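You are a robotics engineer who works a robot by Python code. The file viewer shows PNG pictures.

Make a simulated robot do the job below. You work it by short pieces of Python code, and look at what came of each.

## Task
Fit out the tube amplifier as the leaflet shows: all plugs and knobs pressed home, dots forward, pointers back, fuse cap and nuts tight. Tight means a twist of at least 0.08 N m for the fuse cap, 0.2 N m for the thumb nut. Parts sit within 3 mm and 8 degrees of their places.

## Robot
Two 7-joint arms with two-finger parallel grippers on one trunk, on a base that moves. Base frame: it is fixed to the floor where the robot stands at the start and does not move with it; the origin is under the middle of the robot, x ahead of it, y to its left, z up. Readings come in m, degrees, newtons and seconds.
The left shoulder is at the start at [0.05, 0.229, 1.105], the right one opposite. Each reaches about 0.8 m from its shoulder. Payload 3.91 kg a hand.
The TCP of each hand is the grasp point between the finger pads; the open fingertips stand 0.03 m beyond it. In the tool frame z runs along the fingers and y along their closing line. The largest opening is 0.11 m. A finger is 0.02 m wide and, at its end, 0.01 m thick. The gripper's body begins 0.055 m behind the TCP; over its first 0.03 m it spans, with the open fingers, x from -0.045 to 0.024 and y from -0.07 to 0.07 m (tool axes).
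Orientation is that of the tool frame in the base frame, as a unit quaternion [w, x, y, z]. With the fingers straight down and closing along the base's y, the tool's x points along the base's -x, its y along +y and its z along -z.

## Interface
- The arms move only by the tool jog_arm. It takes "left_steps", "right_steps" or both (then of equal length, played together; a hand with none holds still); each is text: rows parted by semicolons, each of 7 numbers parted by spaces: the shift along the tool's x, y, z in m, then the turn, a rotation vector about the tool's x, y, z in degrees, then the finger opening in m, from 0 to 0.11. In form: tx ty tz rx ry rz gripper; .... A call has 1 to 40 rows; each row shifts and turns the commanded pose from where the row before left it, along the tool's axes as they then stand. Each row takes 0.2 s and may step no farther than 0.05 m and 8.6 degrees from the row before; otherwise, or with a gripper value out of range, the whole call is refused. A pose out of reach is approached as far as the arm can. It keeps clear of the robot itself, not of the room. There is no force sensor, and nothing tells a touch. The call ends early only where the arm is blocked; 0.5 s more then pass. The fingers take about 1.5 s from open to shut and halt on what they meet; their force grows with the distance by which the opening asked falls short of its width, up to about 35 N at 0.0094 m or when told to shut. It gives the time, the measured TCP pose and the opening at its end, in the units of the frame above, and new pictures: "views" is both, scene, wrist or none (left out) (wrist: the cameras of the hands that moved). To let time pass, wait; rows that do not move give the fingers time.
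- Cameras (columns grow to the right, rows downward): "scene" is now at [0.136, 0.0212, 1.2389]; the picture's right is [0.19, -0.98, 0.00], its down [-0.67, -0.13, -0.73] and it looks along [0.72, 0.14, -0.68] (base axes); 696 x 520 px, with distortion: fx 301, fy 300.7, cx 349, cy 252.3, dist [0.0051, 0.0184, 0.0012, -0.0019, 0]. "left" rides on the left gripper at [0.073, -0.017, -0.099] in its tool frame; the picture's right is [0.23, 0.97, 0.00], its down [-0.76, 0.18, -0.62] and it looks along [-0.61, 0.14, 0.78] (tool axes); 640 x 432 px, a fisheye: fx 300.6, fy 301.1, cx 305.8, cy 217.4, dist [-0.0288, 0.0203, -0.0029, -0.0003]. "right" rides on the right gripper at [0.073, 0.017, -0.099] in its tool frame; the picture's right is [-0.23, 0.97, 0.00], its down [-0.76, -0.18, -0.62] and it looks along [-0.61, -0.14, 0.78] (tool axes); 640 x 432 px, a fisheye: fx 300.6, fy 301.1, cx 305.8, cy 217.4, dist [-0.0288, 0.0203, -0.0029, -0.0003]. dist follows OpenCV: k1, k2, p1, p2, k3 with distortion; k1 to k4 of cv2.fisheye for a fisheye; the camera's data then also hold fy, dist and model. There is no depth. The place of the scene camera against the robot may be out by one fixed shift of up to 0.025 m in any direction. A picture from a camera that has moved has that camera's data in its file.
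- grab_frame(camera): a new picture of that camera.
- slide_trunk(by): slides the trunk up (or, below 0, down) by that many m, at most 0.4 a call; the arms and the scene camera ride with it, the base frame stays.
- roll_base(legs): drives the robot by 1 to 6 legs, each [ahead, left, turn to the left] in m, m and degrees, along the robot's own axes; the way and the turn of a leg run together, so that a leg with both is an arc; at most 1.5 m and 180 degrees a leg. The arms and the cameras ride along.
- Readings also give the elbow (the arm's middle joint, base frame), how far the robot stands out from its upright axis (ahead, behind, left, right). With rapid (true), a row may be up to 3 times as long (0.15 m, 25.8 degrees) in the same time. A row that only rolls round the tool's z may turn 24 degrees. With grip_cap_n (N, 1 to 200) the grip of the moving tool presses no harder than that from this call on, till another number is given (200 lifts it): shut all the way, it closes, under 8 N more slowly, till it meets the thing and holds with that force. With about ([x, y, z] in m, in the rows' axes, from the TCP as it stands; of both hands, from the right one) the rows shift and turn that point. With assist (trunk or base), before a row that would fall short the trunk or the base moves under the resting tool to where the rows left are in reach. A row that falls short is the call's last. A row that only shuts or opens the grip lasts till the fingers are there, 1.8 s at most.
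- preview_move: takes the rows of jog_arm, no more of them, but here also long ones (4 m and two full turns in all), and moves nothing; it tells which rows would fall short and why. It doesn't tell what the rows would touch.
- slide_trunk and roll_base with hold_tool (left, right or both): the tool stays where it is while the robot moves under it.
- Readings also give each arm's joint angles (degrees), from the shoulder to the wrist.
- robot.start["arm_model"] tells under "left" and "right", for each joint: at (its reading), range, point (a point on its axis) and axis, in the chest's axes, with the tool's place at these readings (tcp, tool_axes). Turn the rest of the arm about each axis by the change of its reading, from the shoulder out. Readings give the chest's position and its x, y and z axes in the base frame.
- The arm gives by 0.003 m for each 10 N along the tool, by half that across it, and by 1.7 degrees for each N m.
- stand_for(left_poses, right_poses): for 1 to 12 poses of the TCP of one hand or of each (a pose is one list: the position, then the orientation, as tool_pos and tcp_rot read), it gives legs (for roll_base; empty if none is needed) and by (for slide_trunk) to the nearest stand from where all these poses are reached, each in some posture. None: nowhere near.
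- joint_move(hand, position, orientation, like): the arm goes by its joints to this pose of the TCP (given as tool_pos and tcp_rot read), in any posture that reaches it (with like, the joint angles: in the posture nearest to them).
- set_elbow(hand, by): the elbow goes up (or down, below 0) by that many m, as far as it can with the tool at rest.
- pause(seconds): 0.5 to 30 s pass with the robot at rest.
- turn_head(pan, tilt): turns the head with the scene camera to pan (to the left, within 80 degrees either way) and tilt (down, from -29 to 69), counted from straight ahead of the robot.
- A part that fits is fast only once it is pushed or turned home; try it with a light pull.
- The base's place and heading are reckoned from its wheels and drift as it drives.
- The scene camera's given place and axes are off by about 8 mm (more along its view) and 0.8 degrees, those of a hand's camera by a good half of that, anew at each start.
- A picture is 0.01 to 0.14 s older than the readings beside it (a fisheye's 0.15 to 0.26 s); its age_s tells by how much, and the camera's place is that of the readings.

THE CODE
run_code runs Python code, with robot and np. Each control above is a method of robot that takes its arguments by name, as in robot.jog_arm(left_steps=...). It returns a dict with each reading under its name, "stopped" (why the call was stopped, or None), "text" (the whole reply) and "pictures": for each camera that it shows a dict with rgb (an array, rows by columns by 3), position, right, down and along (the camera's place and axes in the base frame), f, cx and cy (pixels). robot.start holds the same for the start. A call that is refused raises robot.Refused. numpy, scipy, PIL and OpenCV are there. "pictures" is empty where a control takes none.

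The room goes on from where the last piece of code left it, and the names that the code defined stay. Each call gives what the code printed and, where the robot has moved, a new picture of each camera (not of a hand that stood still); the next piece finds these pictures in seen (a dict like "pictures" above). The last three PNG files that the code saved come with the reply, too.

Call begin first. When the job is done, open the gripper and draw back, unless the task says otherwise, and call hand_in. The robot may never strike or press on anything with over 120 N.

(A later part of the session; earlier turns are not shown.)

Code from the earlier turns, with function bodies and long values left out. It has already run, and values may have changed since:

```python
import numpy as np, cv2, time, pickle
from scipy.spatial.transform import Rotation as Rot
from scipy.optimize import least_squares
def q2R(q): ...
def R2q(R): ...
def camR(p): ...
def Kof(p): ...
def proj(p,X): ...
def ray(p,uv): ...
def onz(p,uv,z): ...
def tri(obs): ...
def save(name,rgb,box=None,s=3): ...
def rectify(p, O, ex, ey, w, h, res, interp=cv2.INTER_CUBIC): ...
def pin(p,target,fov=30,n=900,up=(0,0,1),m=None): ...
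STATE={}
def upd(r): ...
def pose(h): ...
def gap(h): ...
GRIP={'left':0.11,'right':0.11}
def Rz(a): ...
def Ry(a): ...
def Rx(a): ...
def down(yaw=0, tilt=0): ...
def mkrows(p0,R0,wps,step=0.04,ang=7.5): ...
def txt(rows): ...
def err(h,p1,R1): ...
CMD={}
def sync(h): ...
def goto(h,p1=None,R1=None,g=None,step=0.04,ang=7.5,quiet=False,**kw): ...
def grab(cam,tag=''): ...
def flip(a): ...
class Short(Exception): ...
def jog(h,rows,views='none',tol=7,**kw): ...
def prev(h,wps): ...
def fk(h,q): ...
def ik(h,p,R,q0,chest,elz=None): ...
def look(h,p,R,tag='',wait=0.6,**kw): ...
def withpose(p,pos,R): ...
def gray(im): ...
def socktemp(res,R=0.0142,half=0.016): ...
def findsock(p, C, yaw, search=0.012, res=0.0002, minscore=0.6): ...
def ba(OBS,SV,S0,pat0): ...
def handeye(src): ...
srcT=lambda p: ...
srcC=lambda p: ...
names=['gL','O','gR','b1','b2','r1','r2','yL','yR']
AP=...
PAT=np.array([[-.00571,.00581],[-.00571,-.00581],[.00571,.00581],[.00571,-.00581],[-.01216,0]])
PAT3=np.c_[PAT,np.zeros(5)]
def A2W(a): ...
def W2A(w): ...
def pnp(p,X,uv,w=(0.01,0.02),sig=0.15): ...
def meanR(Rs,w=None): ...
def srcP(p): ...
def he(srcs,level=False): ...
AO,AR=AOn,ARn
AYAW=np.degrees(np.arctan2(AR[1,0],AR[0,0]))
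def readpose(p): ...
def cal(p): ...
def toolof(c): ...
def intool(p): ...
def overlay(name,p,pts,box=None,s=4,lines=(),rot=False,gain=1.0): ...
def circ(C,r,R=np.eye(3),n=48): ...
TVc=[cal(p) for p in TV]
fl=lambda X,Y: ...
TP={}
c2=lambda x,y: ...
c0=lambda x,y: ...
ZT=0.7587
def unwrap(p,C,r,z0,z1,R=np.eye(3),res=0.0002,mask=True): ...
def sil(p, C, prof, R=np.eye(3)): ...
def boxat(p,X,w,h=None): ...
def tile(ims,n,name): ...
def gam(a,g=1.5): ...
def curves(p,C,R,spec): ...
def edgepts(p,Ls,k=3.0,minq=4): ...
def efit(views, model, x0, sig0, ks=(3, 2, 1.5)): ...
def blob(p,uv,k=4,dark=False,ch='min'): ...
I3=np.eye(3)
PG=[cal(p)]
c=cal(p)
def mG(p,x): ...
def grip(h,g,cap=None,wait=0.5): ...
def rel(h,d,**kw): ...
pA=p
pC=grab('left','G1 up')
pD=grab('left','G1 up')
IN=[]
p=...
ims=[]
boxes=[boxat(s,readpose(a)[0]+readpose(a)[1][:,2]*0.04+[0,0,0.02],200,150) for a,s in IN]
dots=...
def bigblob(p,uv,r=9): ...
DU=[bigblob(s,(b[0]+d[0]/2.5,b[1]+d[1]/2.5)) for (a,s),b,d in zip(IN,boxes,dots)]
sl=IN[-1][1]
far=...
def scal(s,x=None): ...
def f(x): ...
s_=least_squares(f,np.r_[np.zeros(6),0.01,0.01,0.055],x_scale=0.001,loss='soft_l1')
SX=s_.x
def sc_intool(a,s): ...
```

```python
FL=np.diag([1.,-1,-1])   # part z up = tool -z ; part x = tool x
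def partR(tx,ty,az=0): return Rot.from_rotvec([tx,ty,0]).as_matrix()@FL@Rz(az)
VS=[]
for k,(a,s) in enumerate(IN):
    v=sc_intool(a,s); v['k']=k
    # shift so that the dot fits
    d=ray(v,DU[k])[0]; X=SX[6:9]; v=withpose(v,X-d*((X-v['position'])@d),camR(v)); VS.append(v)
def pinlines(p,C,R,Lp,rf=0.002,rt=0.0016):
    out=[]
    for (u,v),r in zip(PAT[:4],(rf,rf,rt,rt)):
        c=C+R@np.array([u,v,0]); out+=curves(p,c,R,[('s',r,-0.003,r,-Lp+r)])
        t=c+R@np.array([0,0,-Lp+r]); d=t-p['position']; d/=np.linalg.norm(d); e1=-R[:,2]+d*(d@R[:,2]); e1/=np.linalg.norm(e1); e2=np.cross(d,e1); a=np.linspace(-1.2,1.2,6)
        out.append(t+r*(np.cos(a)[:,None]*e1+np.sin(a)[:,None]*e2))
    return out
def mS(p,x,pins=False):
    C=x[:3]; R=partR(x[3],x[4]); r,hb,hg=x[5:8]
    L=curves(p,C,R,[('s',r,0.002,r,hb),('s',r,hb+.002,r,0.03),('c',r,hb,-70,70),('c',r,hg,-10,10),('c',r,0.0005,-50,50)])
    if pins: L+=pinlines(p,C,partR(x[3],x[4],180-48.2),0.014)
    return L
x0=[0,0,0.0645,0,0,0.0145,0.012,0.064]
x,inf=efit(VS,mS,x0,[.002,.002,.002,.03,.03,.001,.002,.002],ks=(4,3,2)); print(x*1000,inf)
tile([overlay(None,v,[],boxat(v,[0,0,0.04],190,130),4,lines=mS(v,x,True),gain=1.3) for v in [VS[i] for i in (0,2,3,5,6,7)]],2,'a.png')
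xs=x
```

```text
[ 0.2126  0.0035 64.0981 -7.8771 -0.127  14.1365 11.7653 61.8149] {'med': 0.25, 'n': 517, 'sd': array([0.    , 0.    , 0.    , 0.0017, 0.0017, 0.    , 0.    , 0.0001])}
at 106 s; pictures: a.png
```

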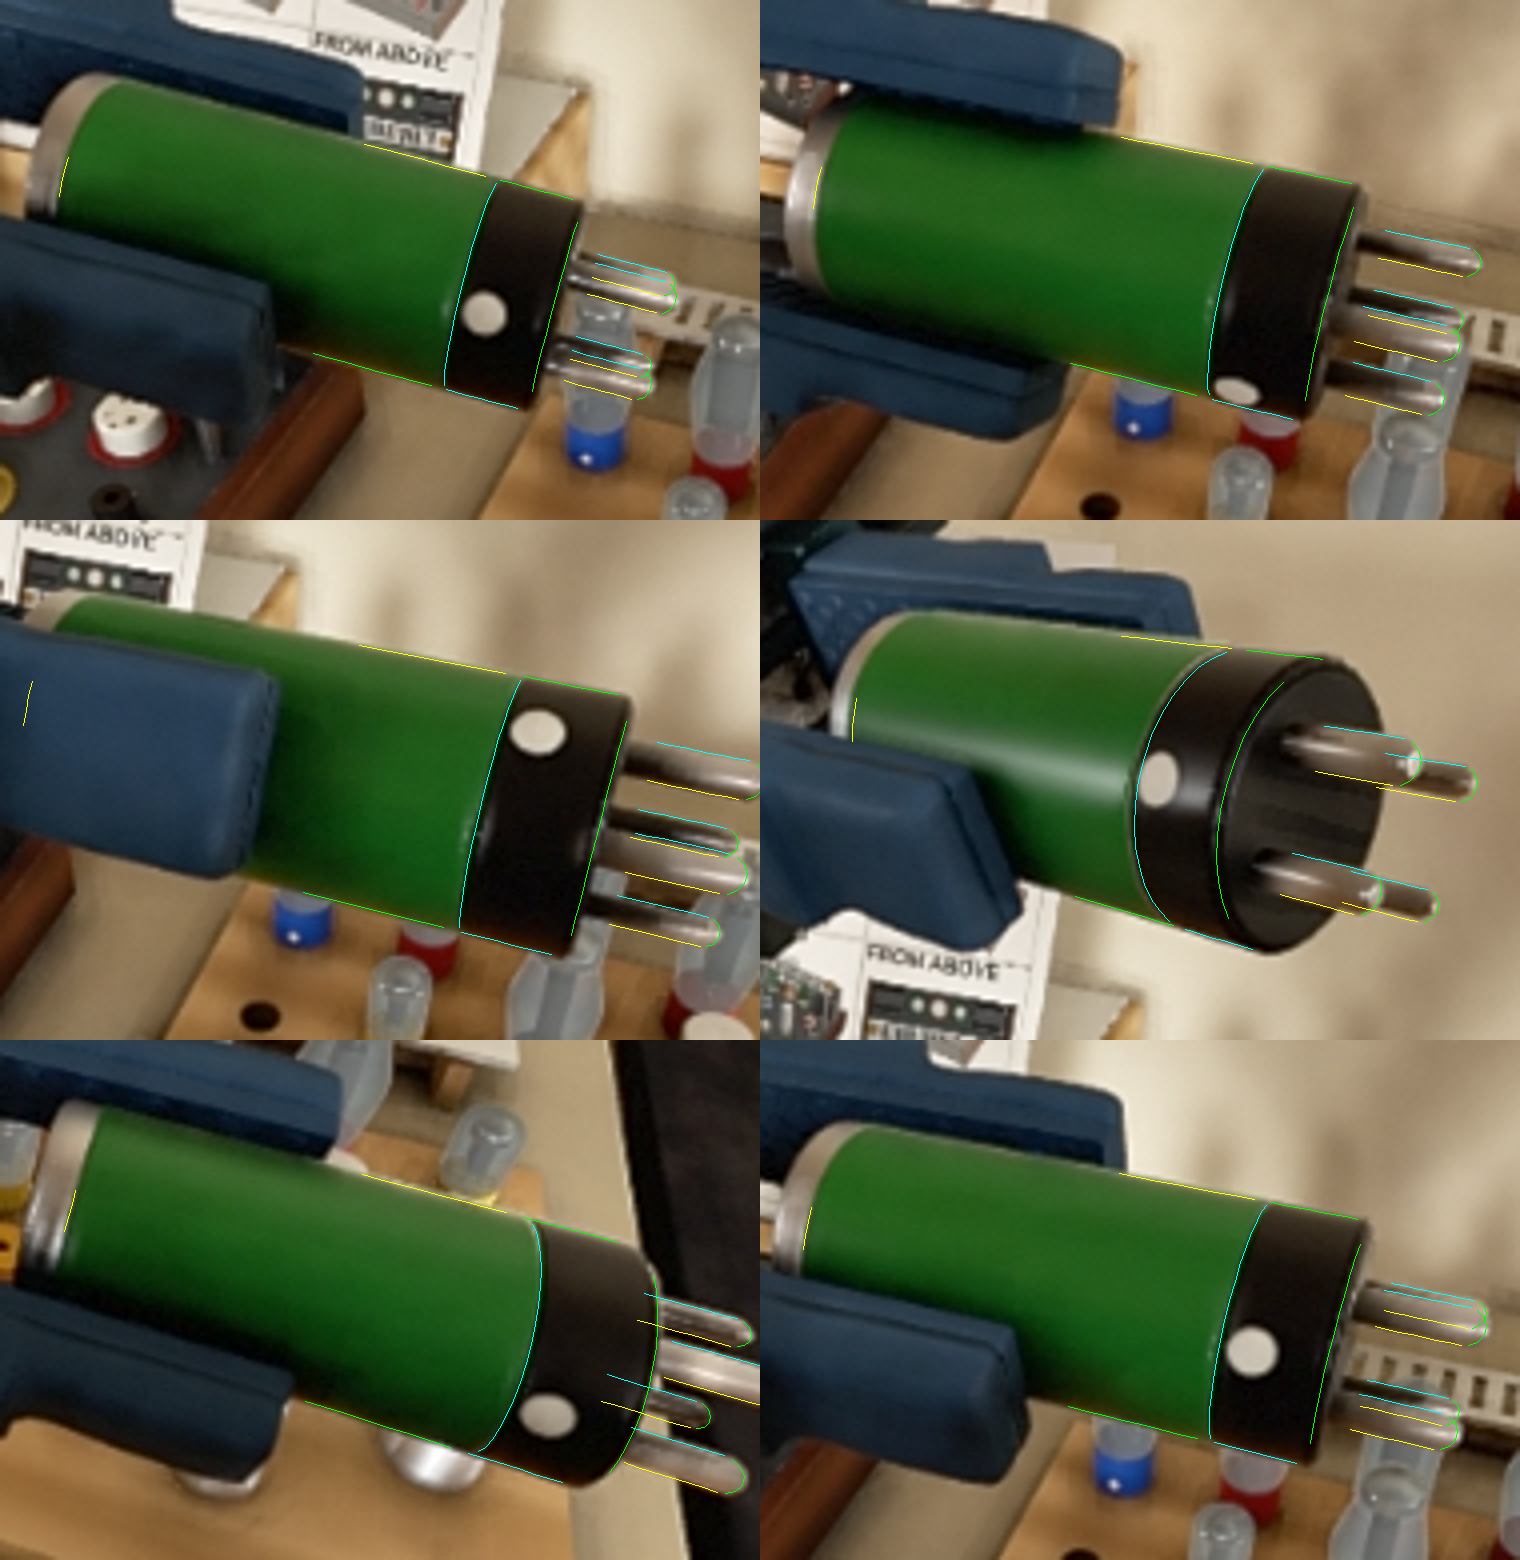

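```python
lib11=r'''
FREE=list(names)
def ampfix(p,show=None,verbose=True,search=0.004):
    c=cal(p); c=withpose(c,c['position']+WOFF,camR(c)); X=[];U=[];used=[]
    for n in FREE:
        C=A2W(AP[n]); u=proj(c,C)[0]
        if not(10<u[0]<630 and 10<u[1]<300): continue
        r=findsock(c,C,AYAW,search=search,minscore=0.8)
        if r: X.append(A2W(AP[n]+PAT3));U.append(r[0]);used.append(n)
    if not X:
        print('no sockets'); return c
    q=pnp(c,np.vstack(X),np.vstack(U),w=(0.0007,0.0015))
    if verbose: print('used',used,'rms %.2f'%q['rms'],'dx',(q['dx'][:3]*1000).round(1),np.degrees(q['dx'][3:]).round(2))
    return q
WOFF=np.zeros(3)
def parterr(c,tip,az,target):
    # tip: point in the tool frame; az: tool azimuth of the part's front mark
    P,R=toolof(c); e=W2A(P+R@tip)-target; d=AR.T@R@np.array([np.cos(np.radians(az)),np.sin(np.radians(az)),0])
    ye=(np.degrees(np.arctan2(d[1],d[0])))%360-180; z=AR.T@(-R[:,2])
    print('tip-target mm',(e*1000).round(2),'yaw err %.2f'%ye,'lean',np.degrees(z[:2]).round(2),'| cmd-actual z %.1f'%(1000*(CMD[c['cam']][0][2]-P[2])))
    return e,ye,z
def inhand(p,model,x0,sig,box=(230,90,380,280)):
    v=intool(p); x,inf=efit([v],model,x0,sig); return x,inf,overlay(None,v,[],box,4,lines=model(v,x),rot=True,gain=1.4)
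'''
open('lib11.py','w').write(lib11); exec(lib11)
goto('left',[0.50,0.16,1.07],Rx(-40)@down(60))
goto('left',[0.58,0.30,1.10],down(40,10))
T=A2W(AP['gL']); tip=np.array([0.0002,0,0.0781]); az=48.2; yaw=AYAW+az
goto('left',[0.66,0.42,1.07],down(yaw))
goto('left',T+[0,0,0.19],down(yaw))
p=look('left',T+[0,0,0.0781+0.025],down(yaw),'G1 over',step=0.02); print(p['q'])
c=ampfix(p); e=parterr(c,tip,az,AP['gL'])
overlay('a.png',c,np.vstack([A2W(AP[n]+PAT3) for n in names]),(100,0,540,320),3.4,rot=True,gain=1.3)
```

```text
left at [0.4987 0.1583 1.0684] err mm [-1.3 -1.7 -1.6] deg [-0.01 -0.14  0.05] gap 0.028
left at [0.5784 0.299  1.0986] err mm [-1.6 -1.  -1.4] deg [0.2  0.18 0.06] gap 0.028
left at [0.6604 0.4194 1.07  ] err mm [ 0.4 -0.6  0. ] deg [ 0.15 -0.07  0.09] gap 0.028
NOTE ['left hand out of reach, approached as far as the arm can: row 4 (row 4: the arm is stretched; short by 0.015 m and 0.0 degrees)']
time: 113.2
left_tool_pos: [0.7507, 0.4539, 1.0111]
left_tcp_rot: [0.001, -0.332, 0.943, 0.001]
left_finger_gap: 0.028
left_joint angles: [100.9, 25.9, -97.2, 12.9, -85.6, 98.9, -154.5]
left_elbow: [0.4689, 0.3668, 1.1542]
left hand out of reach, approached as far as the arm can: row 4 (row 4: the arm is stretched; short by 0.015 m and 0.0 degrees)
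right_tool_pos: [0.4594, -0.361, 1.0409]
right_tcp_rot: [0.087, 0.001, 0.996, 0.001]
right_finger_gap: 0.1098
right_joint angles: [158.4, 90.3, -130.9, 125.7, -79.7, 104.2, -143.2]
right_elbow: [0.1993, -0.5177, 1.1092]
left joints allow a turn about the tool's z of: [20.0, -330.0]
trunk travel left (down, up): [-0.321, 0.182]
robot x, y, heading: [0.1315, 0.0161, 0.3]
stands out: [0.67, 0.295, 0.493, 0.601]
chest position: [0.1318, 0.0208, 1.1005]
chest axes: [[1.0, -0.0005, 0.0], [0.0005, 1.0, 0.0], [0.0, 0.0, 1.0]]
head pan, tilt: [11.2, 43
cmd [0.7621 0.4609 1.0045] err (array([-11.3578,  -6.9642,   6.6299]), array([ 0.1461, -0.0702,  0.0862]))
Traceback (most recent call last):
  File "code36", line 31, in <module>
    goto('left',T+[0,0,0.19],down(yaw))
    ~~~~^^^^^^^^^^^^^^^^^^^^^^^^^^^^^^^
Short
at 113 s; pictures: scene, left
```

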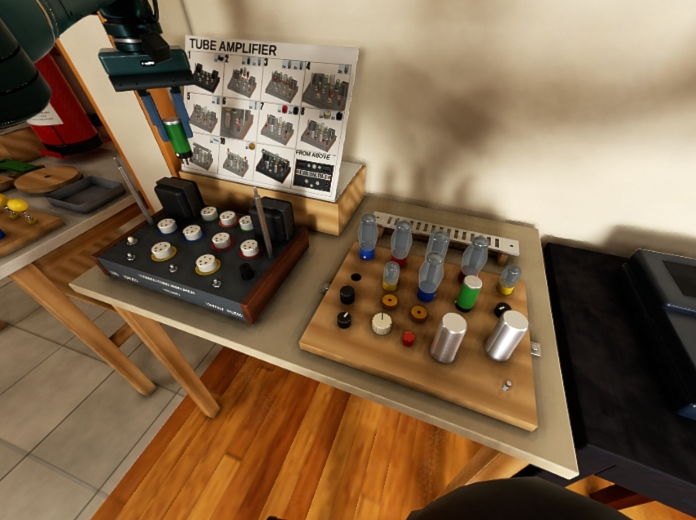

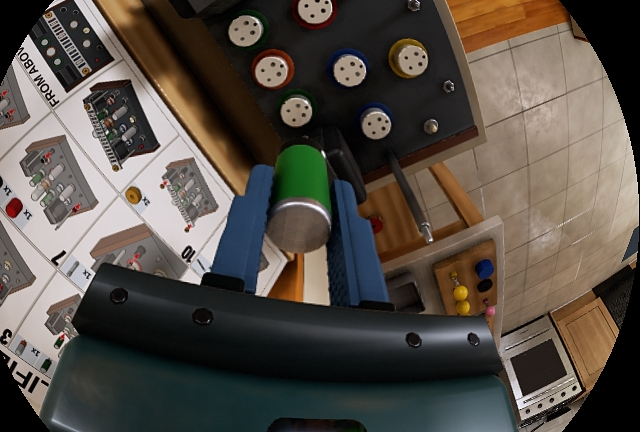

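```python
lib12=r'''
def roll(legs):
    before={h:pose(h) for h in('left','right')}
    r=upd(robot.roll_base(legs=legs)); upd(robot.pause(seconds=1.0)); print(STATE['robot x, y, heading'],STATE['chest position'],r['text'].split('\n')[-1])
    for h in('left','right'): sync(h)
def recmd(h,pics):
    # set the book-keeping of the commanded pose to the mean of the readings
    d=np.mean([readpose(p)[0]-p['cp'] for p in pics],0); G=meanR([readpose(p)[1]@p['cR'].T for p in pics])
    CMD[h]=(CMD[h][0]+d,G@CMD[h][1]); print('cmd shift',(d*1000).round(1),np.degrees(Rot.from_matrix(G).as_rotvec()).round(2))
def reanchor(pics,search=0.012):
    global AO,AR,AYAW,ZT
    ob=[]
    for p in pics:
        c=cal(p)
        for n in FREE:
            C=A2W(AP[n]); u=proj(c,C)[0]
            if not(10<u[0]<630 and 10<u[1]<300): continue
            r=findsock(c,C,AYAW,search=search,minscore=0.8)
            if r: ob.append((c,AP[n]+PAT3,r[0]))
    f=lambda x:np.concatenate([(proj(c,AO+x[:3]+X@(Rz(x[3])@AR).T)-u).ravel() for c,X,u in ob])
    s=least_squares(f,np.zeros(4),x_scale=[.001,.001,.001,.1],loss='soft_l1'); x=s.x; print(len(ob),'shift',(x[:3]*1000).round(2),'turn %.2f'%x[3],'rms %.2f'%np.sqrt(np.mean(s.fun**2)))
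    for k in TP: TP[k]=AO+x[:3]+Rz(x[3])@(TP[k]-AO)
    AO=AO+x[:3]; AR=Rz(x[3])@AR; AYAW+=x[3]; ZT+=x[2]
'''
open('lib12.py','w').write(lib12); exec(lib12)
# refine the other tray parts in the old frame first
TVall=TVc+PG+[cal(pA),cal(pC),cal(pD)]
goto('left',[0.58,0.40,1.08],down(38.7))
roll([[0.09,0,0]])
RA=[look('left',[0.68,0.42,1.06],down(38.7)),look('left',[0.68,0.42,0.98],down(60)),look('left',[0.68,0.42,0.98],down(20)),look('left',[0.72,0.44,1.0],down(38.7))]
TP0={k:v.copy() for k,v in TP.items()}; AO0,AR0,ZT0=AO.copy(),AR.copy(),ZT
reanchor(RA); recmd('left',RA); print(RA[-1]['q'])
```

```text
left at [0.5792 0.4043 1.0794] err mm [-0.8  4.3 -0.6] deg [-0.18 -0.18  0.09] gap 0.028
STOPPED: stopped in leg 1: the robot was blocked (the scanner: something stands in the base's way); the commanded pose is now the measured one
[0.2133, 0.0193, -0.4] [0.2135, 0.0202, 1.0969] stopped in leg 1: the robot was blocked (the scanner: something stands in the base's way); the commanded pose is now the measured one
left at [0.6796 0.4188 1.0618] err mm [-0.4 -1.2  1.8] deg [-0.11 -0.04 -0.06] gap 0.028
left at [0.678  0.4192 0.9804] err mm [-2.  -0.8  0.4] deg [0.2  0.11 0.16] gap 0.028
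left at [0.6805 0.4194 0.9804] err mm [ 0.5 -0.6  0.4] deg [0.   0.   0.15] gap 0.028
left at [0.721  0.4381 0.9995] err mm [ 1.  -1.9 -0.5] deg [0.   0.   0.09] gap 0.028
26 shift [1.04 0.08 0.07] turn -0.03 rms 0.32
cmd shift [-0.3 -0.9  0.4] [-0.02 -0.03  0.04]
[106.6, 60.0, -98.3, 77.2, -83.3, 97.6, -124.2]
at 127 s; pictures: scene, right, left
```

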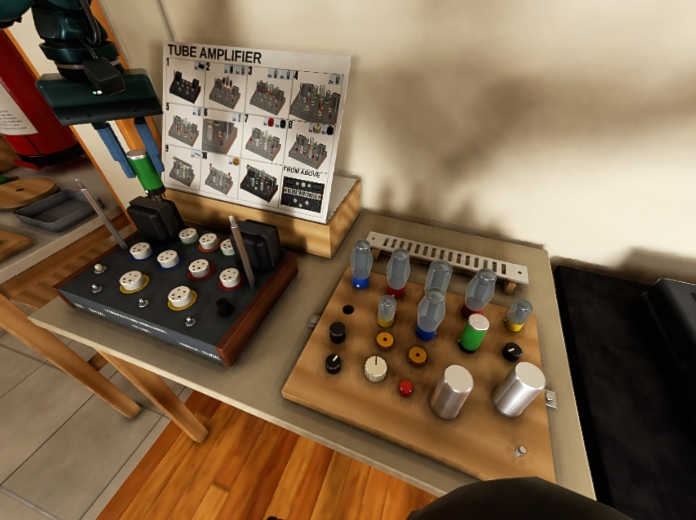

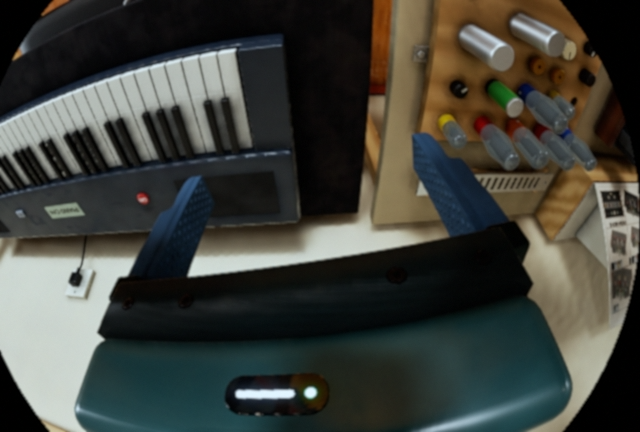

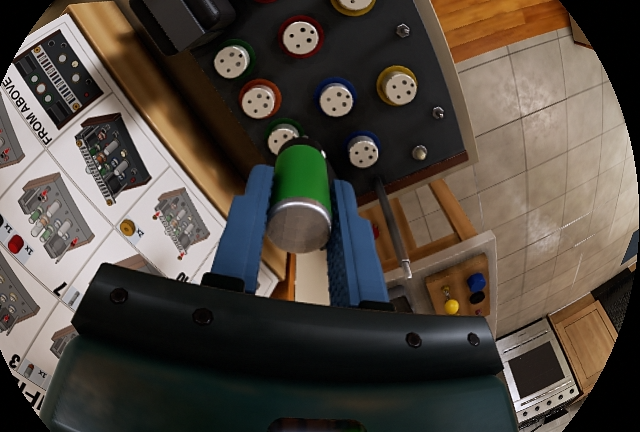

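```python
T=A2W(AP['gL']); tip=np.array([0.0002,0,0.0781]); az=48.2; yaw=AYAW+az
goto('left',T+[0,0,0.17],down(yaw))
p=look('left',T+[0,0,0.0781+0.02],down(yaw),'G1 over',step=0.02); print(p['q'])
c=ampfix(p); e=parterr(c,tip,az,AP['gL'])
overlay('a.png',c,np.vstack([A2W(AP[n]+PAT3) for n in names]),(100,0,540,320),3.4,rot=True,gain=1.3,lines=curves(c,toolof(c)[0]+toolof(c)[1]@[0.0002,0,0.0641],I3,[('c',.0142,0,-80,80),('c',.0142,.0118,-80,80),('c',.0142,.0618,-80,80)]))
```

```text
left at [0.7639 0.4603 0.985 ] err mm [ 0.8 -0.6  0.5] deg [-0.18 -0.18  0.11] gap 0.028
left at [0.7638 0.4615 0.9124] err mm [ 0.7  0.6 -0.2] deg [-0.18 -0.18  0.11] gap 0.028
[95.5, 53.2, -100.4, 62.0, -84.2, 86.1, -132.9]
used ['O', 'b1', 'b2', 'yL'] rms 0.05 dx [-0.3 -0.1 -0.6] [ 0.06 -0.02 -0.04]
tip-target mm [ 0.66  0.22 19.44] yaw err 0.02 lean [-0.23  0.08] | cmd-actual z 0.6
at 130 s; pictures: scene, left, a.png
```

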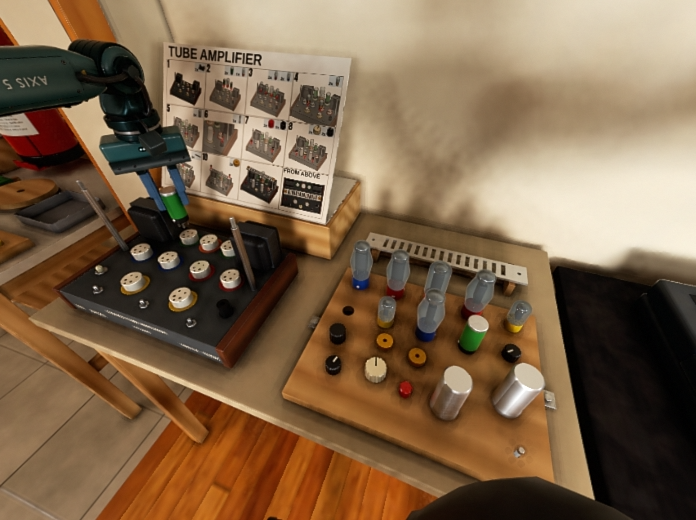

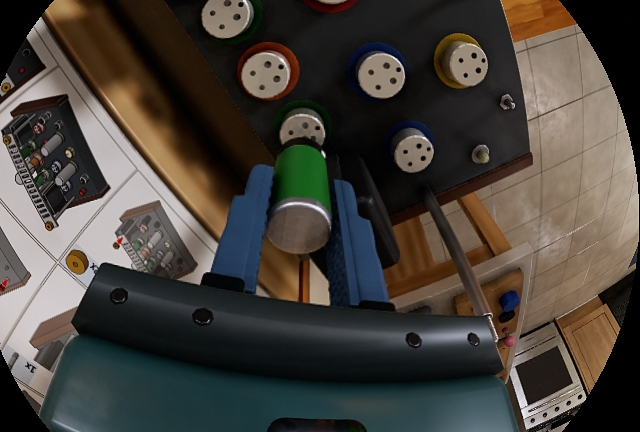

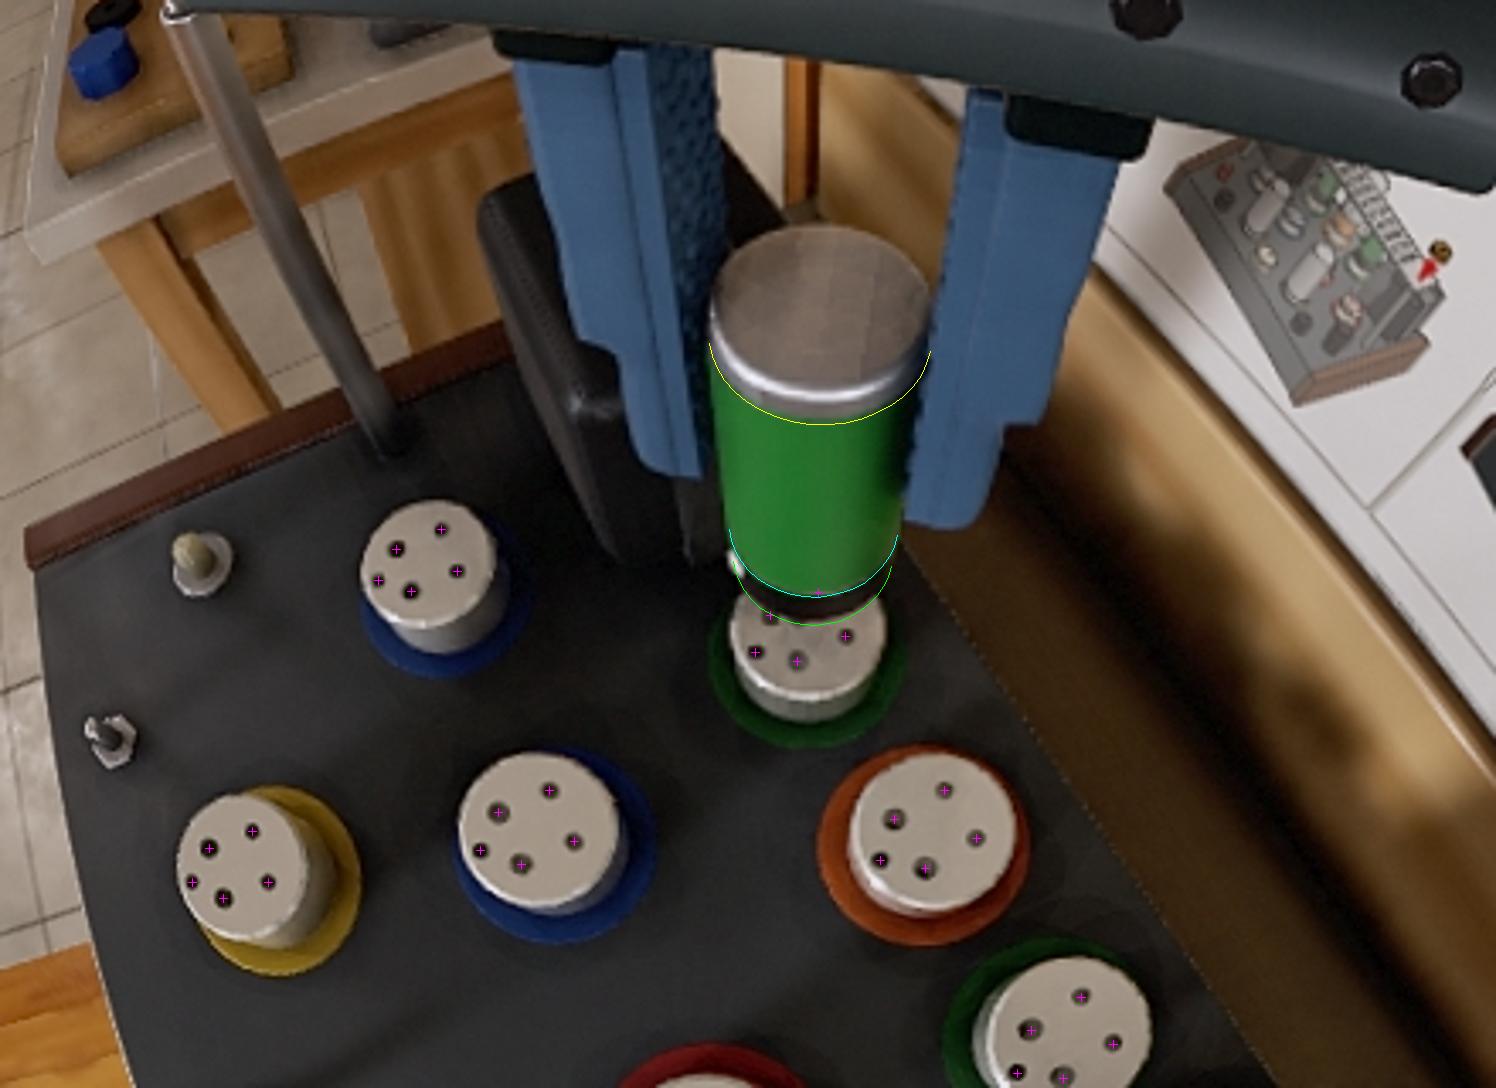

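```python
def mGh(p,x): return curves(p,x[:3],partR(0,0),[('c',.0143,0.0004,-60,60),('c',.0143,.0118,-60,60),('c',.0143,.062,-60,60),('c',.0140,.0655,120,240)])
x,inf,im=inhand(p,mGh,[0,0,0.064],[.002,.002,.003]); print(x*1000,inf)
def servo(h,tip,az,target,tol=0.00025,n=5,fix=None,yawfix=True):
    for i in range(n):
        upd(robot.pause(seconds=0.5)); p=grab(h); c=(fix or ampfix)(p); e,ye,z=parterr(c,tip,az,target)
        if np.hypot(e[0],e[1])<tol and abs(e[2])<0.0008 and (abs(ye)<0.6 or not yawfix): break
        if i<n-1: goto(h,CMD[h][0]-AR@e,Rz(-ye if yawfix and abs(ye)>0.3 else 0)@CMD[h][1],step=0.008,quiet=True)
    return p,c,e
tip=np.array([-0.0001,0,0.0776])
p,c,e=servo('left',tip,az,AP['gL']+[0,0,0.003])
ims=[overlay(None,intool(p),[],(230,90,380,280),4,rot=True,gain=1.4)]
for k in range(2):
    rel('left',[0,0,-0.004],step=0.002,quiet=True); upd(robot.pause(seconds=0.5)); p=grab('left'); c=ampfix(p); parterr(c,tip,az,AP['gL'])
    x,inf,im=inhand(p,mGh,x,[.002,.002,.003]); print('in hand',x*1000); ims.append(im)
tile(ims,3,'a.png')
```

```text
[ 1.1572 -0.2049 61.3707] {'med': 0.23, 'n': 60, 'sd': array([0.0001, 0.0001, 0.0002])}
used ['O', 'b1', 'b2', 'yL'] rms 0.05 dx [-0.3 -0.1 -0.4] [ 0.05 -0.   -0.11]
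tip-target mm [ 0.9   0.46 17.14] yaw err 0.02 lean [-0.22  0.09] | cmd-actual z 0.4
used ['O', 'b1', 'b2', 'yL'] rms 0.05 dx [-0.4 -0.3 -0.9] [ 0.02 -0.   -0.  ]
tip-target mm [-0.29 -0.46 -0.24] yaw err 0.02 lean [-0.23  0.08] | cmd-actual z 0.6
used ['O', 'b1', 'b2', 'yL'] rms 0.06 dx [-0.3 -0.3 -0.8] [ 0.03  0.   -0.01]
tip-target mm [-0.21 -0.42 -0.05] yaw err 0.02 lean [-0.23  0.07] | cmd-actual z 0.7
used ['O', 'b1', 'b2', 'yL'] rms 0.04 dx [-0.6 -0.  -0.1] [ 0.04 -0.    0.02]
tip-target mm [ 0.77 -0.07 -0.3 ] yaw err 0.03 lean [-0.21  0.05] | cmd-actual z 0.9
used ['O', 'b1', 'b2', 'yL'] rms 0.05 dx [-0.5  0.5 -0.2] [ 0.07 -0.01 -0.06]
tip-target mm [-0.55  0.6   0.55] yaw err 0.05 lean [-0.19  0.08] | cmd-actual z 0.4
used ['O', 'b1', 'b2', 'yL'] rms 0.04 dx [-0.4  0.   0.1] [ 0.03 -0.    0.02]
tip-target mm [-0.98  1.45 -0.7 ] yaw err 0.01 lean [-0.2   0.08] | cmd-actual z 0.6
in hand [ 1.2066 -0.2567 61.293 ]
used ['O', 'b1', 'b2', 'yL'] rms 0.06 dx [-0.5  0.   0.2] [ 0.02  0.   -0.02]
tip-target mm [-0.82  1.5  -0.81] yaw err 0.07 lean [-0.24 -0.01] | cmd-actual z -3.2
in hand [ 1.1604 -0.2124 61.3646]
at 137 s; pictures: scene, left, a.png
```

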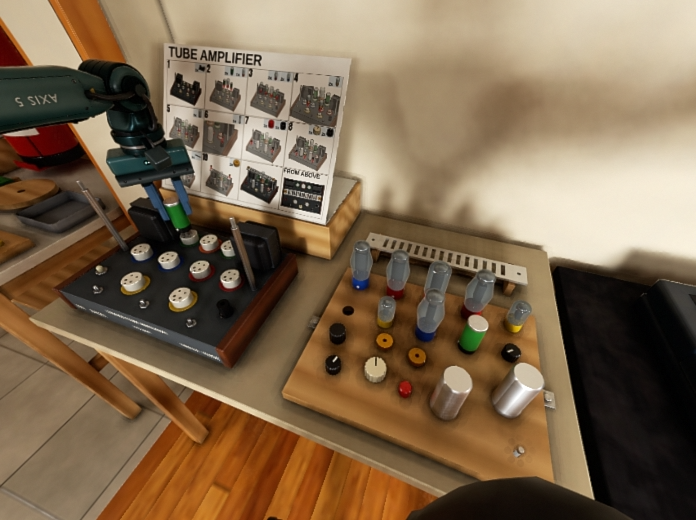

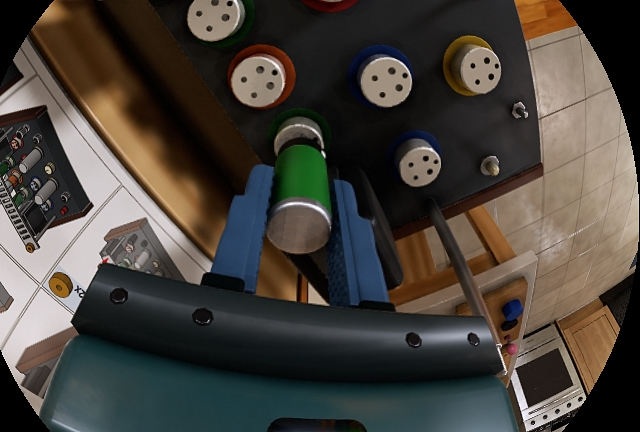

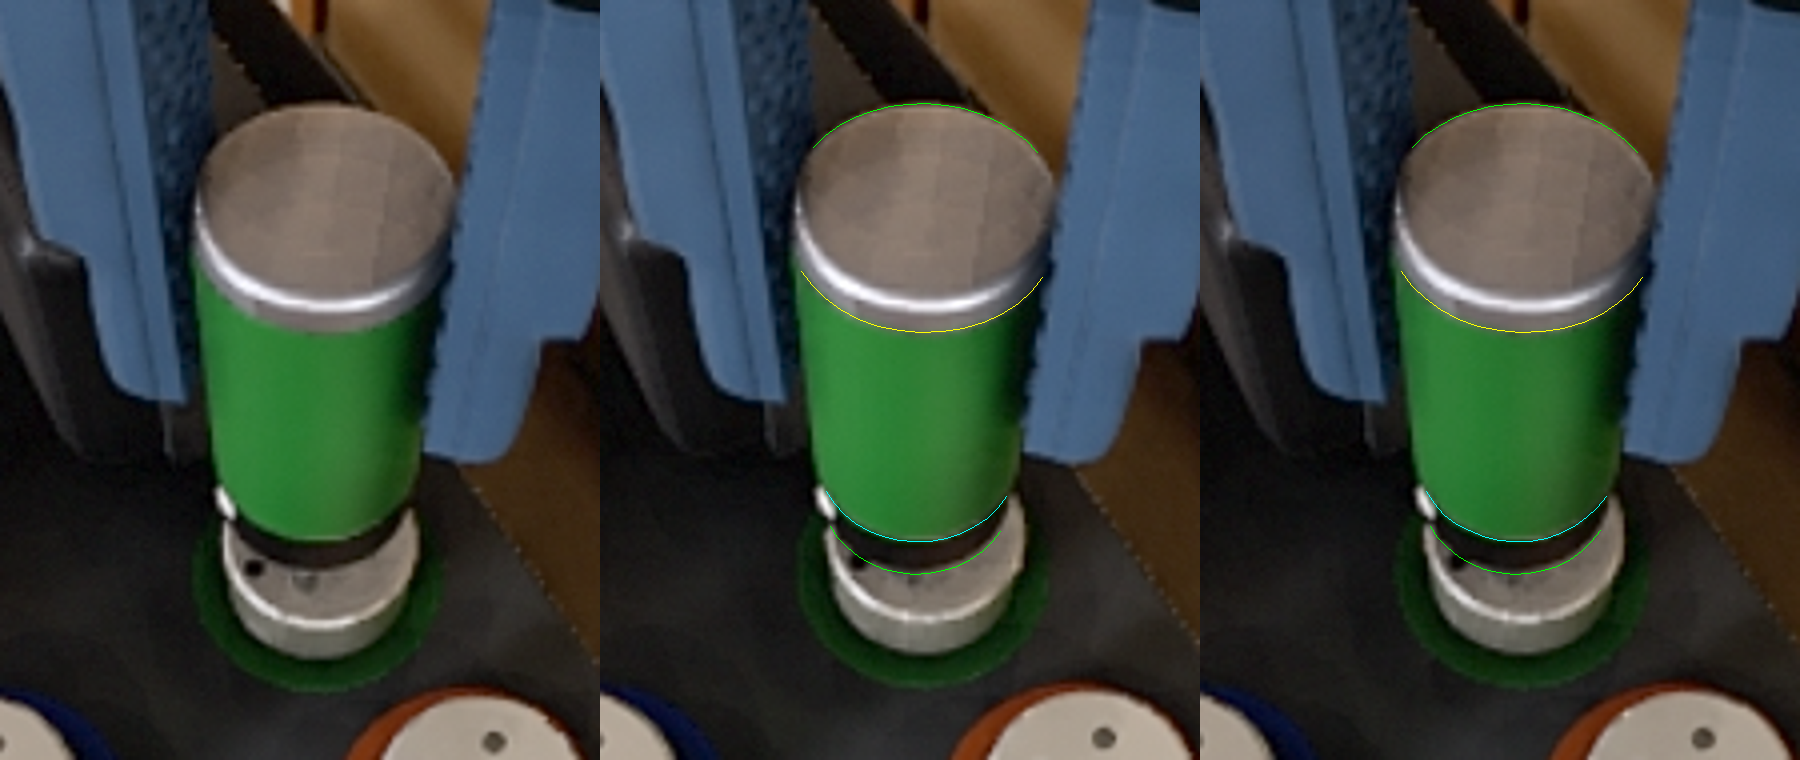

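```python
tip=np.array([0.0004,0,0.0768])
def approach(h,P,R=None,off=(-0.006,-0.006,0.014),mid=0.010):
    p0,R0=CMD[h]; R=R0 if R is None else R; g=GRIP[h]; P=np.asarray(P,float)
    up=np.array([p0[0],p0[1],max(p0[2],P[2]+0.004)])
    rows=mkrows(p0,R0,[(up,R0,g,0.008),(P+off,R,g,0.008),(P+off,R,g),(P+[0,0,mid],R,g,0.005),(P,R,g,0.004)])
    jog(h,rows); upd(robot.pause(seconds=0.5))
rel('left',[0,0,0.008],step=0.004)
P=CMD['left'][0].copy(); P[2]=AO[2]+0.0768+0.002+0.0006
for k in range(4):
    approach('left',P); p=grab('left'); c=ampfix(p,verbose=False); e,ye,z=parterr(c,tip,az,AP['gL'])
    if k>=1: P=P-AR@np.r_[e[:2],0]
```

```text
left at [0.7616 0.4622 0.8952] err mm [-0.4  0.6 -0.9] deg [-0.18 -0.18 -0.03] gap 0.028
tip-target mm [0.37 0.77 2.81] yaw err 0.01 lean [-0.21  0.05] | cmd-actual z -0.2
tip-target mm [-0.53  0.28  2.39] yaw err 0.03 lean [-0.19  0.06] | cmd-actual z 0.2
tip-target mm [0.07 0.98 2.84] yaw err -0.00 lean [-0.24  0.08] | cmd-actual z -0.2
tip-target mm [-0.72  0.14  2.88] yaw err 0.02 lean [-0.23  0.08] | cmd-actual z -0.3
at 148 s; pictures: scene
```

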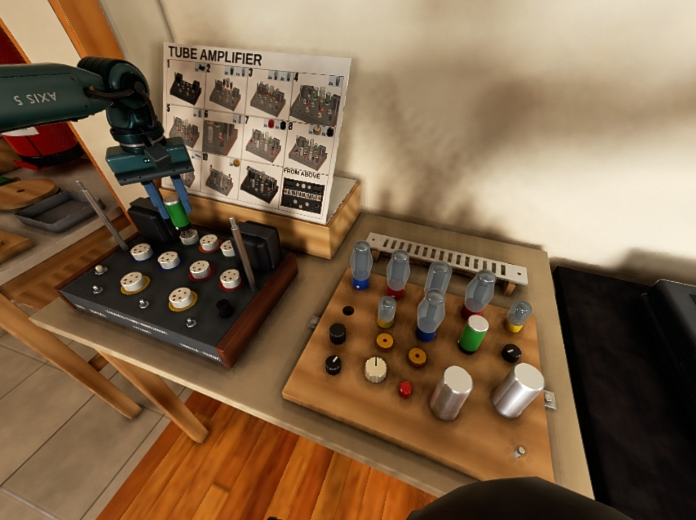

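```python
def meas(tag):
    upd(robot.pause(seconds=0.5)); p=grab('left'); c=ampfix(p,verbose=False); P,R=toolof(c)
    print(tag,'act-cmd',((P-CMD['left'][0])*1000).round(2),'read-act',((p['tp']-P)*1000).round(2),'chest',STATE['chest position']); return P
meas('rest'); meas('rest')
for k in range(3): jog('left',[[0,0,0,0,0,0,0]]); meas('zero')
for k in range(4): rel('left',[0,0,0.0003],quiet=True); meas('0.3up')
for k in range(4): rel('left',[0,0,0.001],quiet=True); meas('1up')
for k in range(4): rel('left',[0,0,-0.001],quiet=True); meas('1dn')
for k in range(4): rel('left',[0.0003,0,0],quiet=True); meas('0.3x')
```

```text
rest act-cmd [0.21 1.13 0.34] read-act [-0.89  0.3   1.42] chest [0.2131, 0.0204, 1.1058]
rest act-cmd [0.2  1.16 0.36] read-act [-0.88  0.27  1.4 ] chest [0.2131, 0.0204, 1.1058]
zero act-cmd [0.19 1.21 0.35] read-act [-0.87  0.23  1.41] chest [0.2131, 0.0204, 1.1058]
zero act-cmd [0.19 1.22 0.34] read-act [-0.97  0.22  1.42] chest [0.2131, 0.0204, 1.1058]
zero act-cmd [0.19 1.19 0.35] read-act [-0.87  0.24  1.41] chest [0.2131, 0.0204, 1.1058]
0.3up act-cmd [0.19 1.19 0.05] read-act [-0.87  0.24  1.42] chest [0.2131, 0.0204, 1.1058]
0.3up act-cmd [0.49 0.16 0.31] read-act [ 0.03 -0.03  0.05] chest [0.2131, 0.0204, 1.1058]
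0.3up act-cmd [ 0.39  0.27 -0.1 ] read-act [ 0.03 -0.04  0.16] chest [0.2131, 0.0204, 1.1058]
0.3up act-cmd [0.36 0.3  0.51] read-act [ 0.05 -0.07  0.05] chest [0.2131, 0.0204, 1.1058]
1up act-cmd [0.46 0.32 0.3 ] read-act [0.55 0.22 1.17] chest [0.2131, 0.0204, 1.1058]
1up act-cmd [0.48 0.31 0.21] read-act [ 0.04 -0.07  0.56] chest [0.2131, 0.0204, 1.1058]
1up act-cmd [0.53 0.33 0.01] read-act [-0.32 -0.3  -0.35] chest [0.2131, 0.0204, 1.1058]
1up act-cmd [ 0.53  0.34 -0.13] read-act [-1.12  0.2  -0.11] chest [0.2131, 0.0204, 1.1058]
1dn act-cmd [ 0.53  0.34 -0.34] read-act [-0.22 -0.11  0.2 ] chest [0.2131, 0.0204, 1.1058]
1dn act-cmd [-0.14  0.97 -0.13] read-act [ 0.46 -0.43 -0.01] chest [0.2131, 0.0204, 1.1058]
1dn act-cmd [-0.08  0.82 -0.25] read-act [-1.    0.31  1.91] chest [0.2131, 0.0204, 1.1058]
1dn act-cmd [ 0.18 -0.24 -0.53] read-act [-1.36 -0.32  1.09] chest [0.2131, 0.0204, 1.1058]
0.3x act-cmd [-0.14 -0.19 -0.52] read-act [-1.34 -0.27  1.08] chest [0.2131, 0.0204, 1.1058]
0.3x act-cmd [0.57 0.04 0.38] read-act [ 0.45 -0.7  -0.21] chest [0.2131, 0.0204, 1.1058]
0.3x act-cmd [0.25 0.02 0.37] read-act [ 0.47 -0.59 -0.31] chest [0.2131, 0.0204, 1.1058]
0.3x act-cmd [-0.06  0.04  0.33] read-act [ 0.48 -0.61 -0.27] chest [0.2131, 0.0204, 1.1058]
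at 166 s; pictures: scene
```

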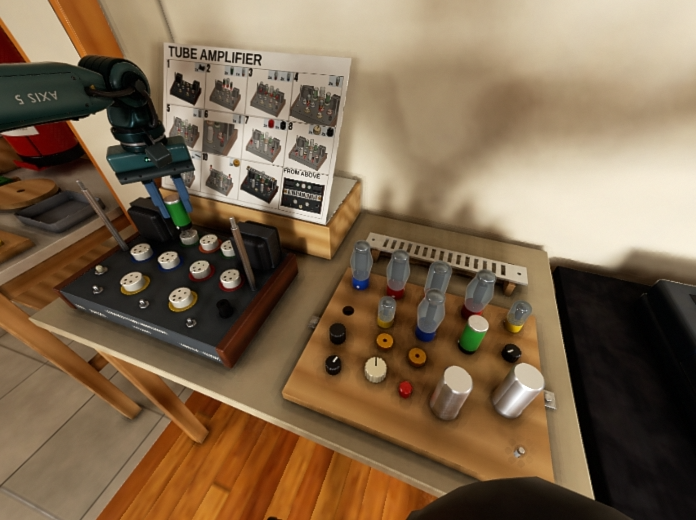

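```python
CMD['left']=(CMD['left'][0]+np.array([0.00025,0.00045,0.0001]),CMD['left'][1])
def aim(tip,target,R=None,h='left'):
    R=CMD[h][1] if R is None else R
    return A2W(target)-R@tip
def check(tip,az,target,model=None,x=None):
    upd(robot.pause(seconds=0.5)); p=grab('left'); c=ampfix(p,verbose=False); e,ye,z=parterr(c,tip,az,target)
    if model is not None:
        x,inf,im=inhand(p,model,x,[.002,.002,.003]); print('   in hand',(x*1000).round(2)); IMS.append(im)
    return p,c,e
IMS=[]
goto('left',aim(tip,AP['gL']+[0,0,0.0015]),step=0.003,quiet=True); p,c,e=check(tip,az,AP['gL'],mGh,x)
goto('left',aim(tip,AP['gL']+[0,0,-0.003]),step=0.0015,quiet=True); p,c,e=check(tip,az,AP['gL'],mGh,x)
tile(IMS,3,'a.png')
```

```text
tip-target mm [ 0.4  -0.9   1.35] yaw err 0.02 lean [-0.2   0.09] | cmd-actual z 0.1
   in hand [ 1.07 -0.24 61.44]
tip-target mm [ 0.15 -0.24 -2.14] yaw err 0.15 lean [-0.12 -0.15] | cmd-actual z -0.9
   in hand [ 1.11 -0.2  61.4 ]
at 169 s; pictures: scene, left, a.png
```

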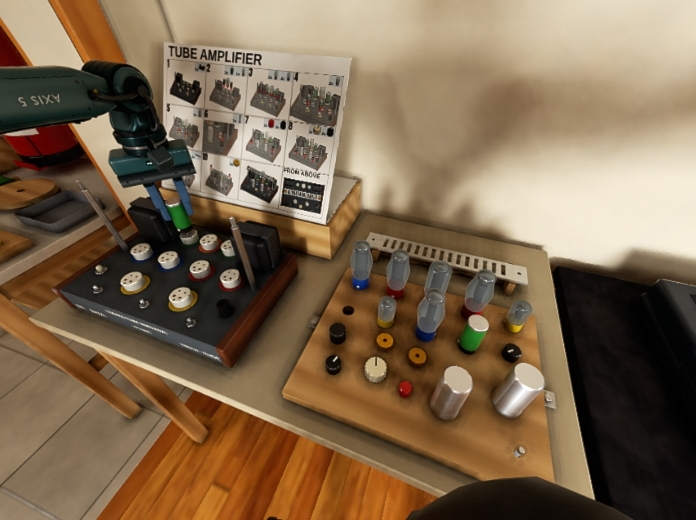

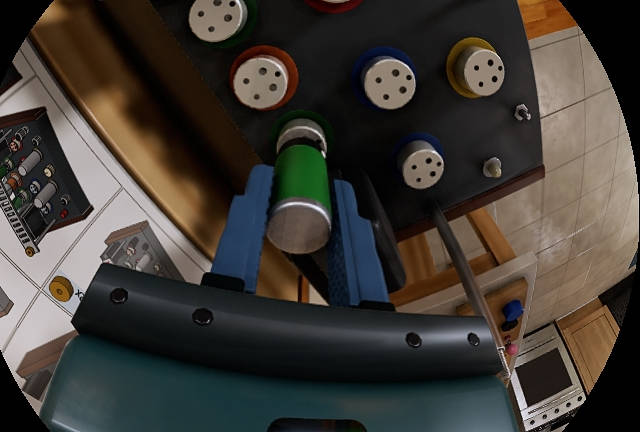

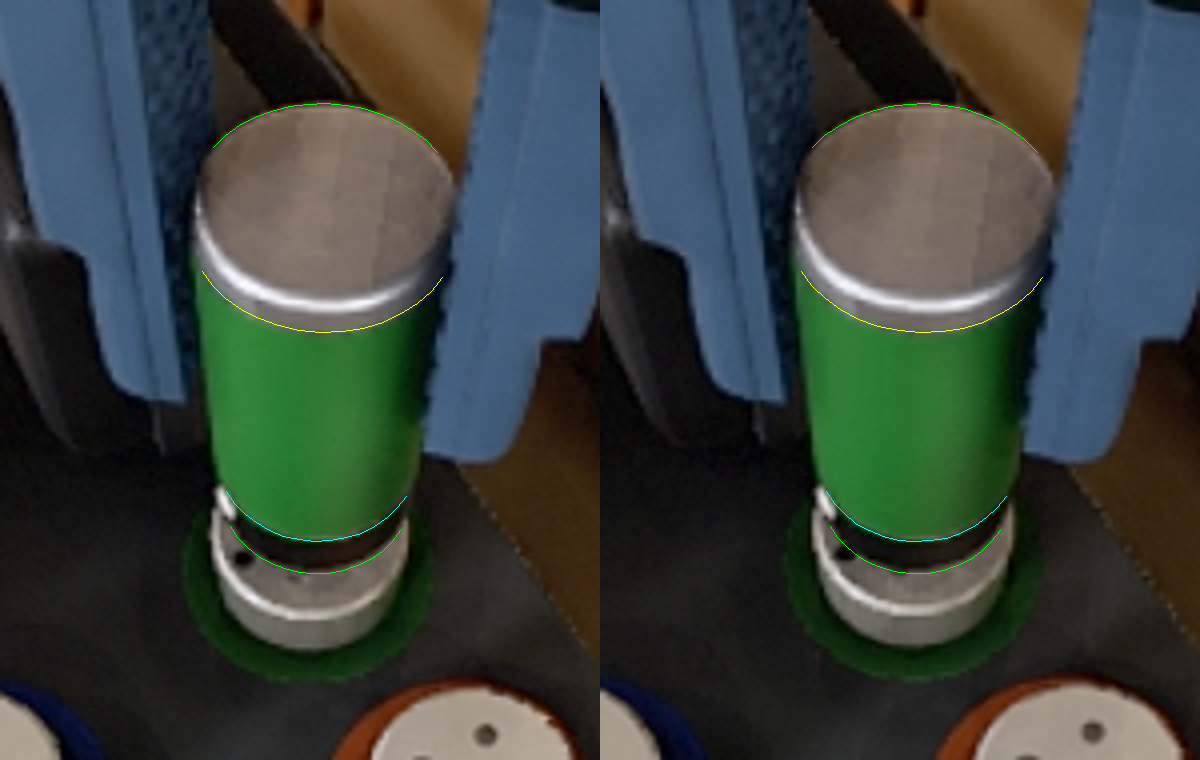

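```python
IMS=[]
for d in (6,9,12,15,18):
    goto('left',aim(tip,AP['gL']+[0,0,-d/1000]),step=0.0015,quiet=True,tol=14); p,c,e=check(tip,az,AP['gL'],mGh,x)
    if d+e[2]*1000>7: break
tile(IMS,3,'a.png')
```

```text
tip-target mm [ 0.15 -0.26 -3.18] yaw err 0.14 lean [-0.22 -0.1 ] | cmd-actual z -2.8
   in hand [ 1.16 -0.19 61.35]
tip-target mm [ 0.16 -0.24 -7.23] yaw err 0.28 lean [-0.25 -0.08] | cmd-actual z -1.8
   in hand [ 1.23 -0.16 61.26]
tip-target mm [ 0.25 -0.19 -8.13] yaw err 0.05 lean [-0.06 -0.13] | cmd-actual z -3.9
   in hand [ 1.22 -0.18 61.24]
tip-target mm [ 0.3  -0.25 -9.07] yaw err 0.01 lean [-0.16 -0.15] | cmd-actual z -5.9
   in hand [ 1.29 -0.19 61.17]
tip-target mm [  0.41  -0.25 -10.02] yaw err -0.09 lean [-0.21 -0.25] | cmd-actual z -8.0
   in hand [ 1.18 -0.21 61.22]
at 174 s; pictures: scene, left, a.png
```

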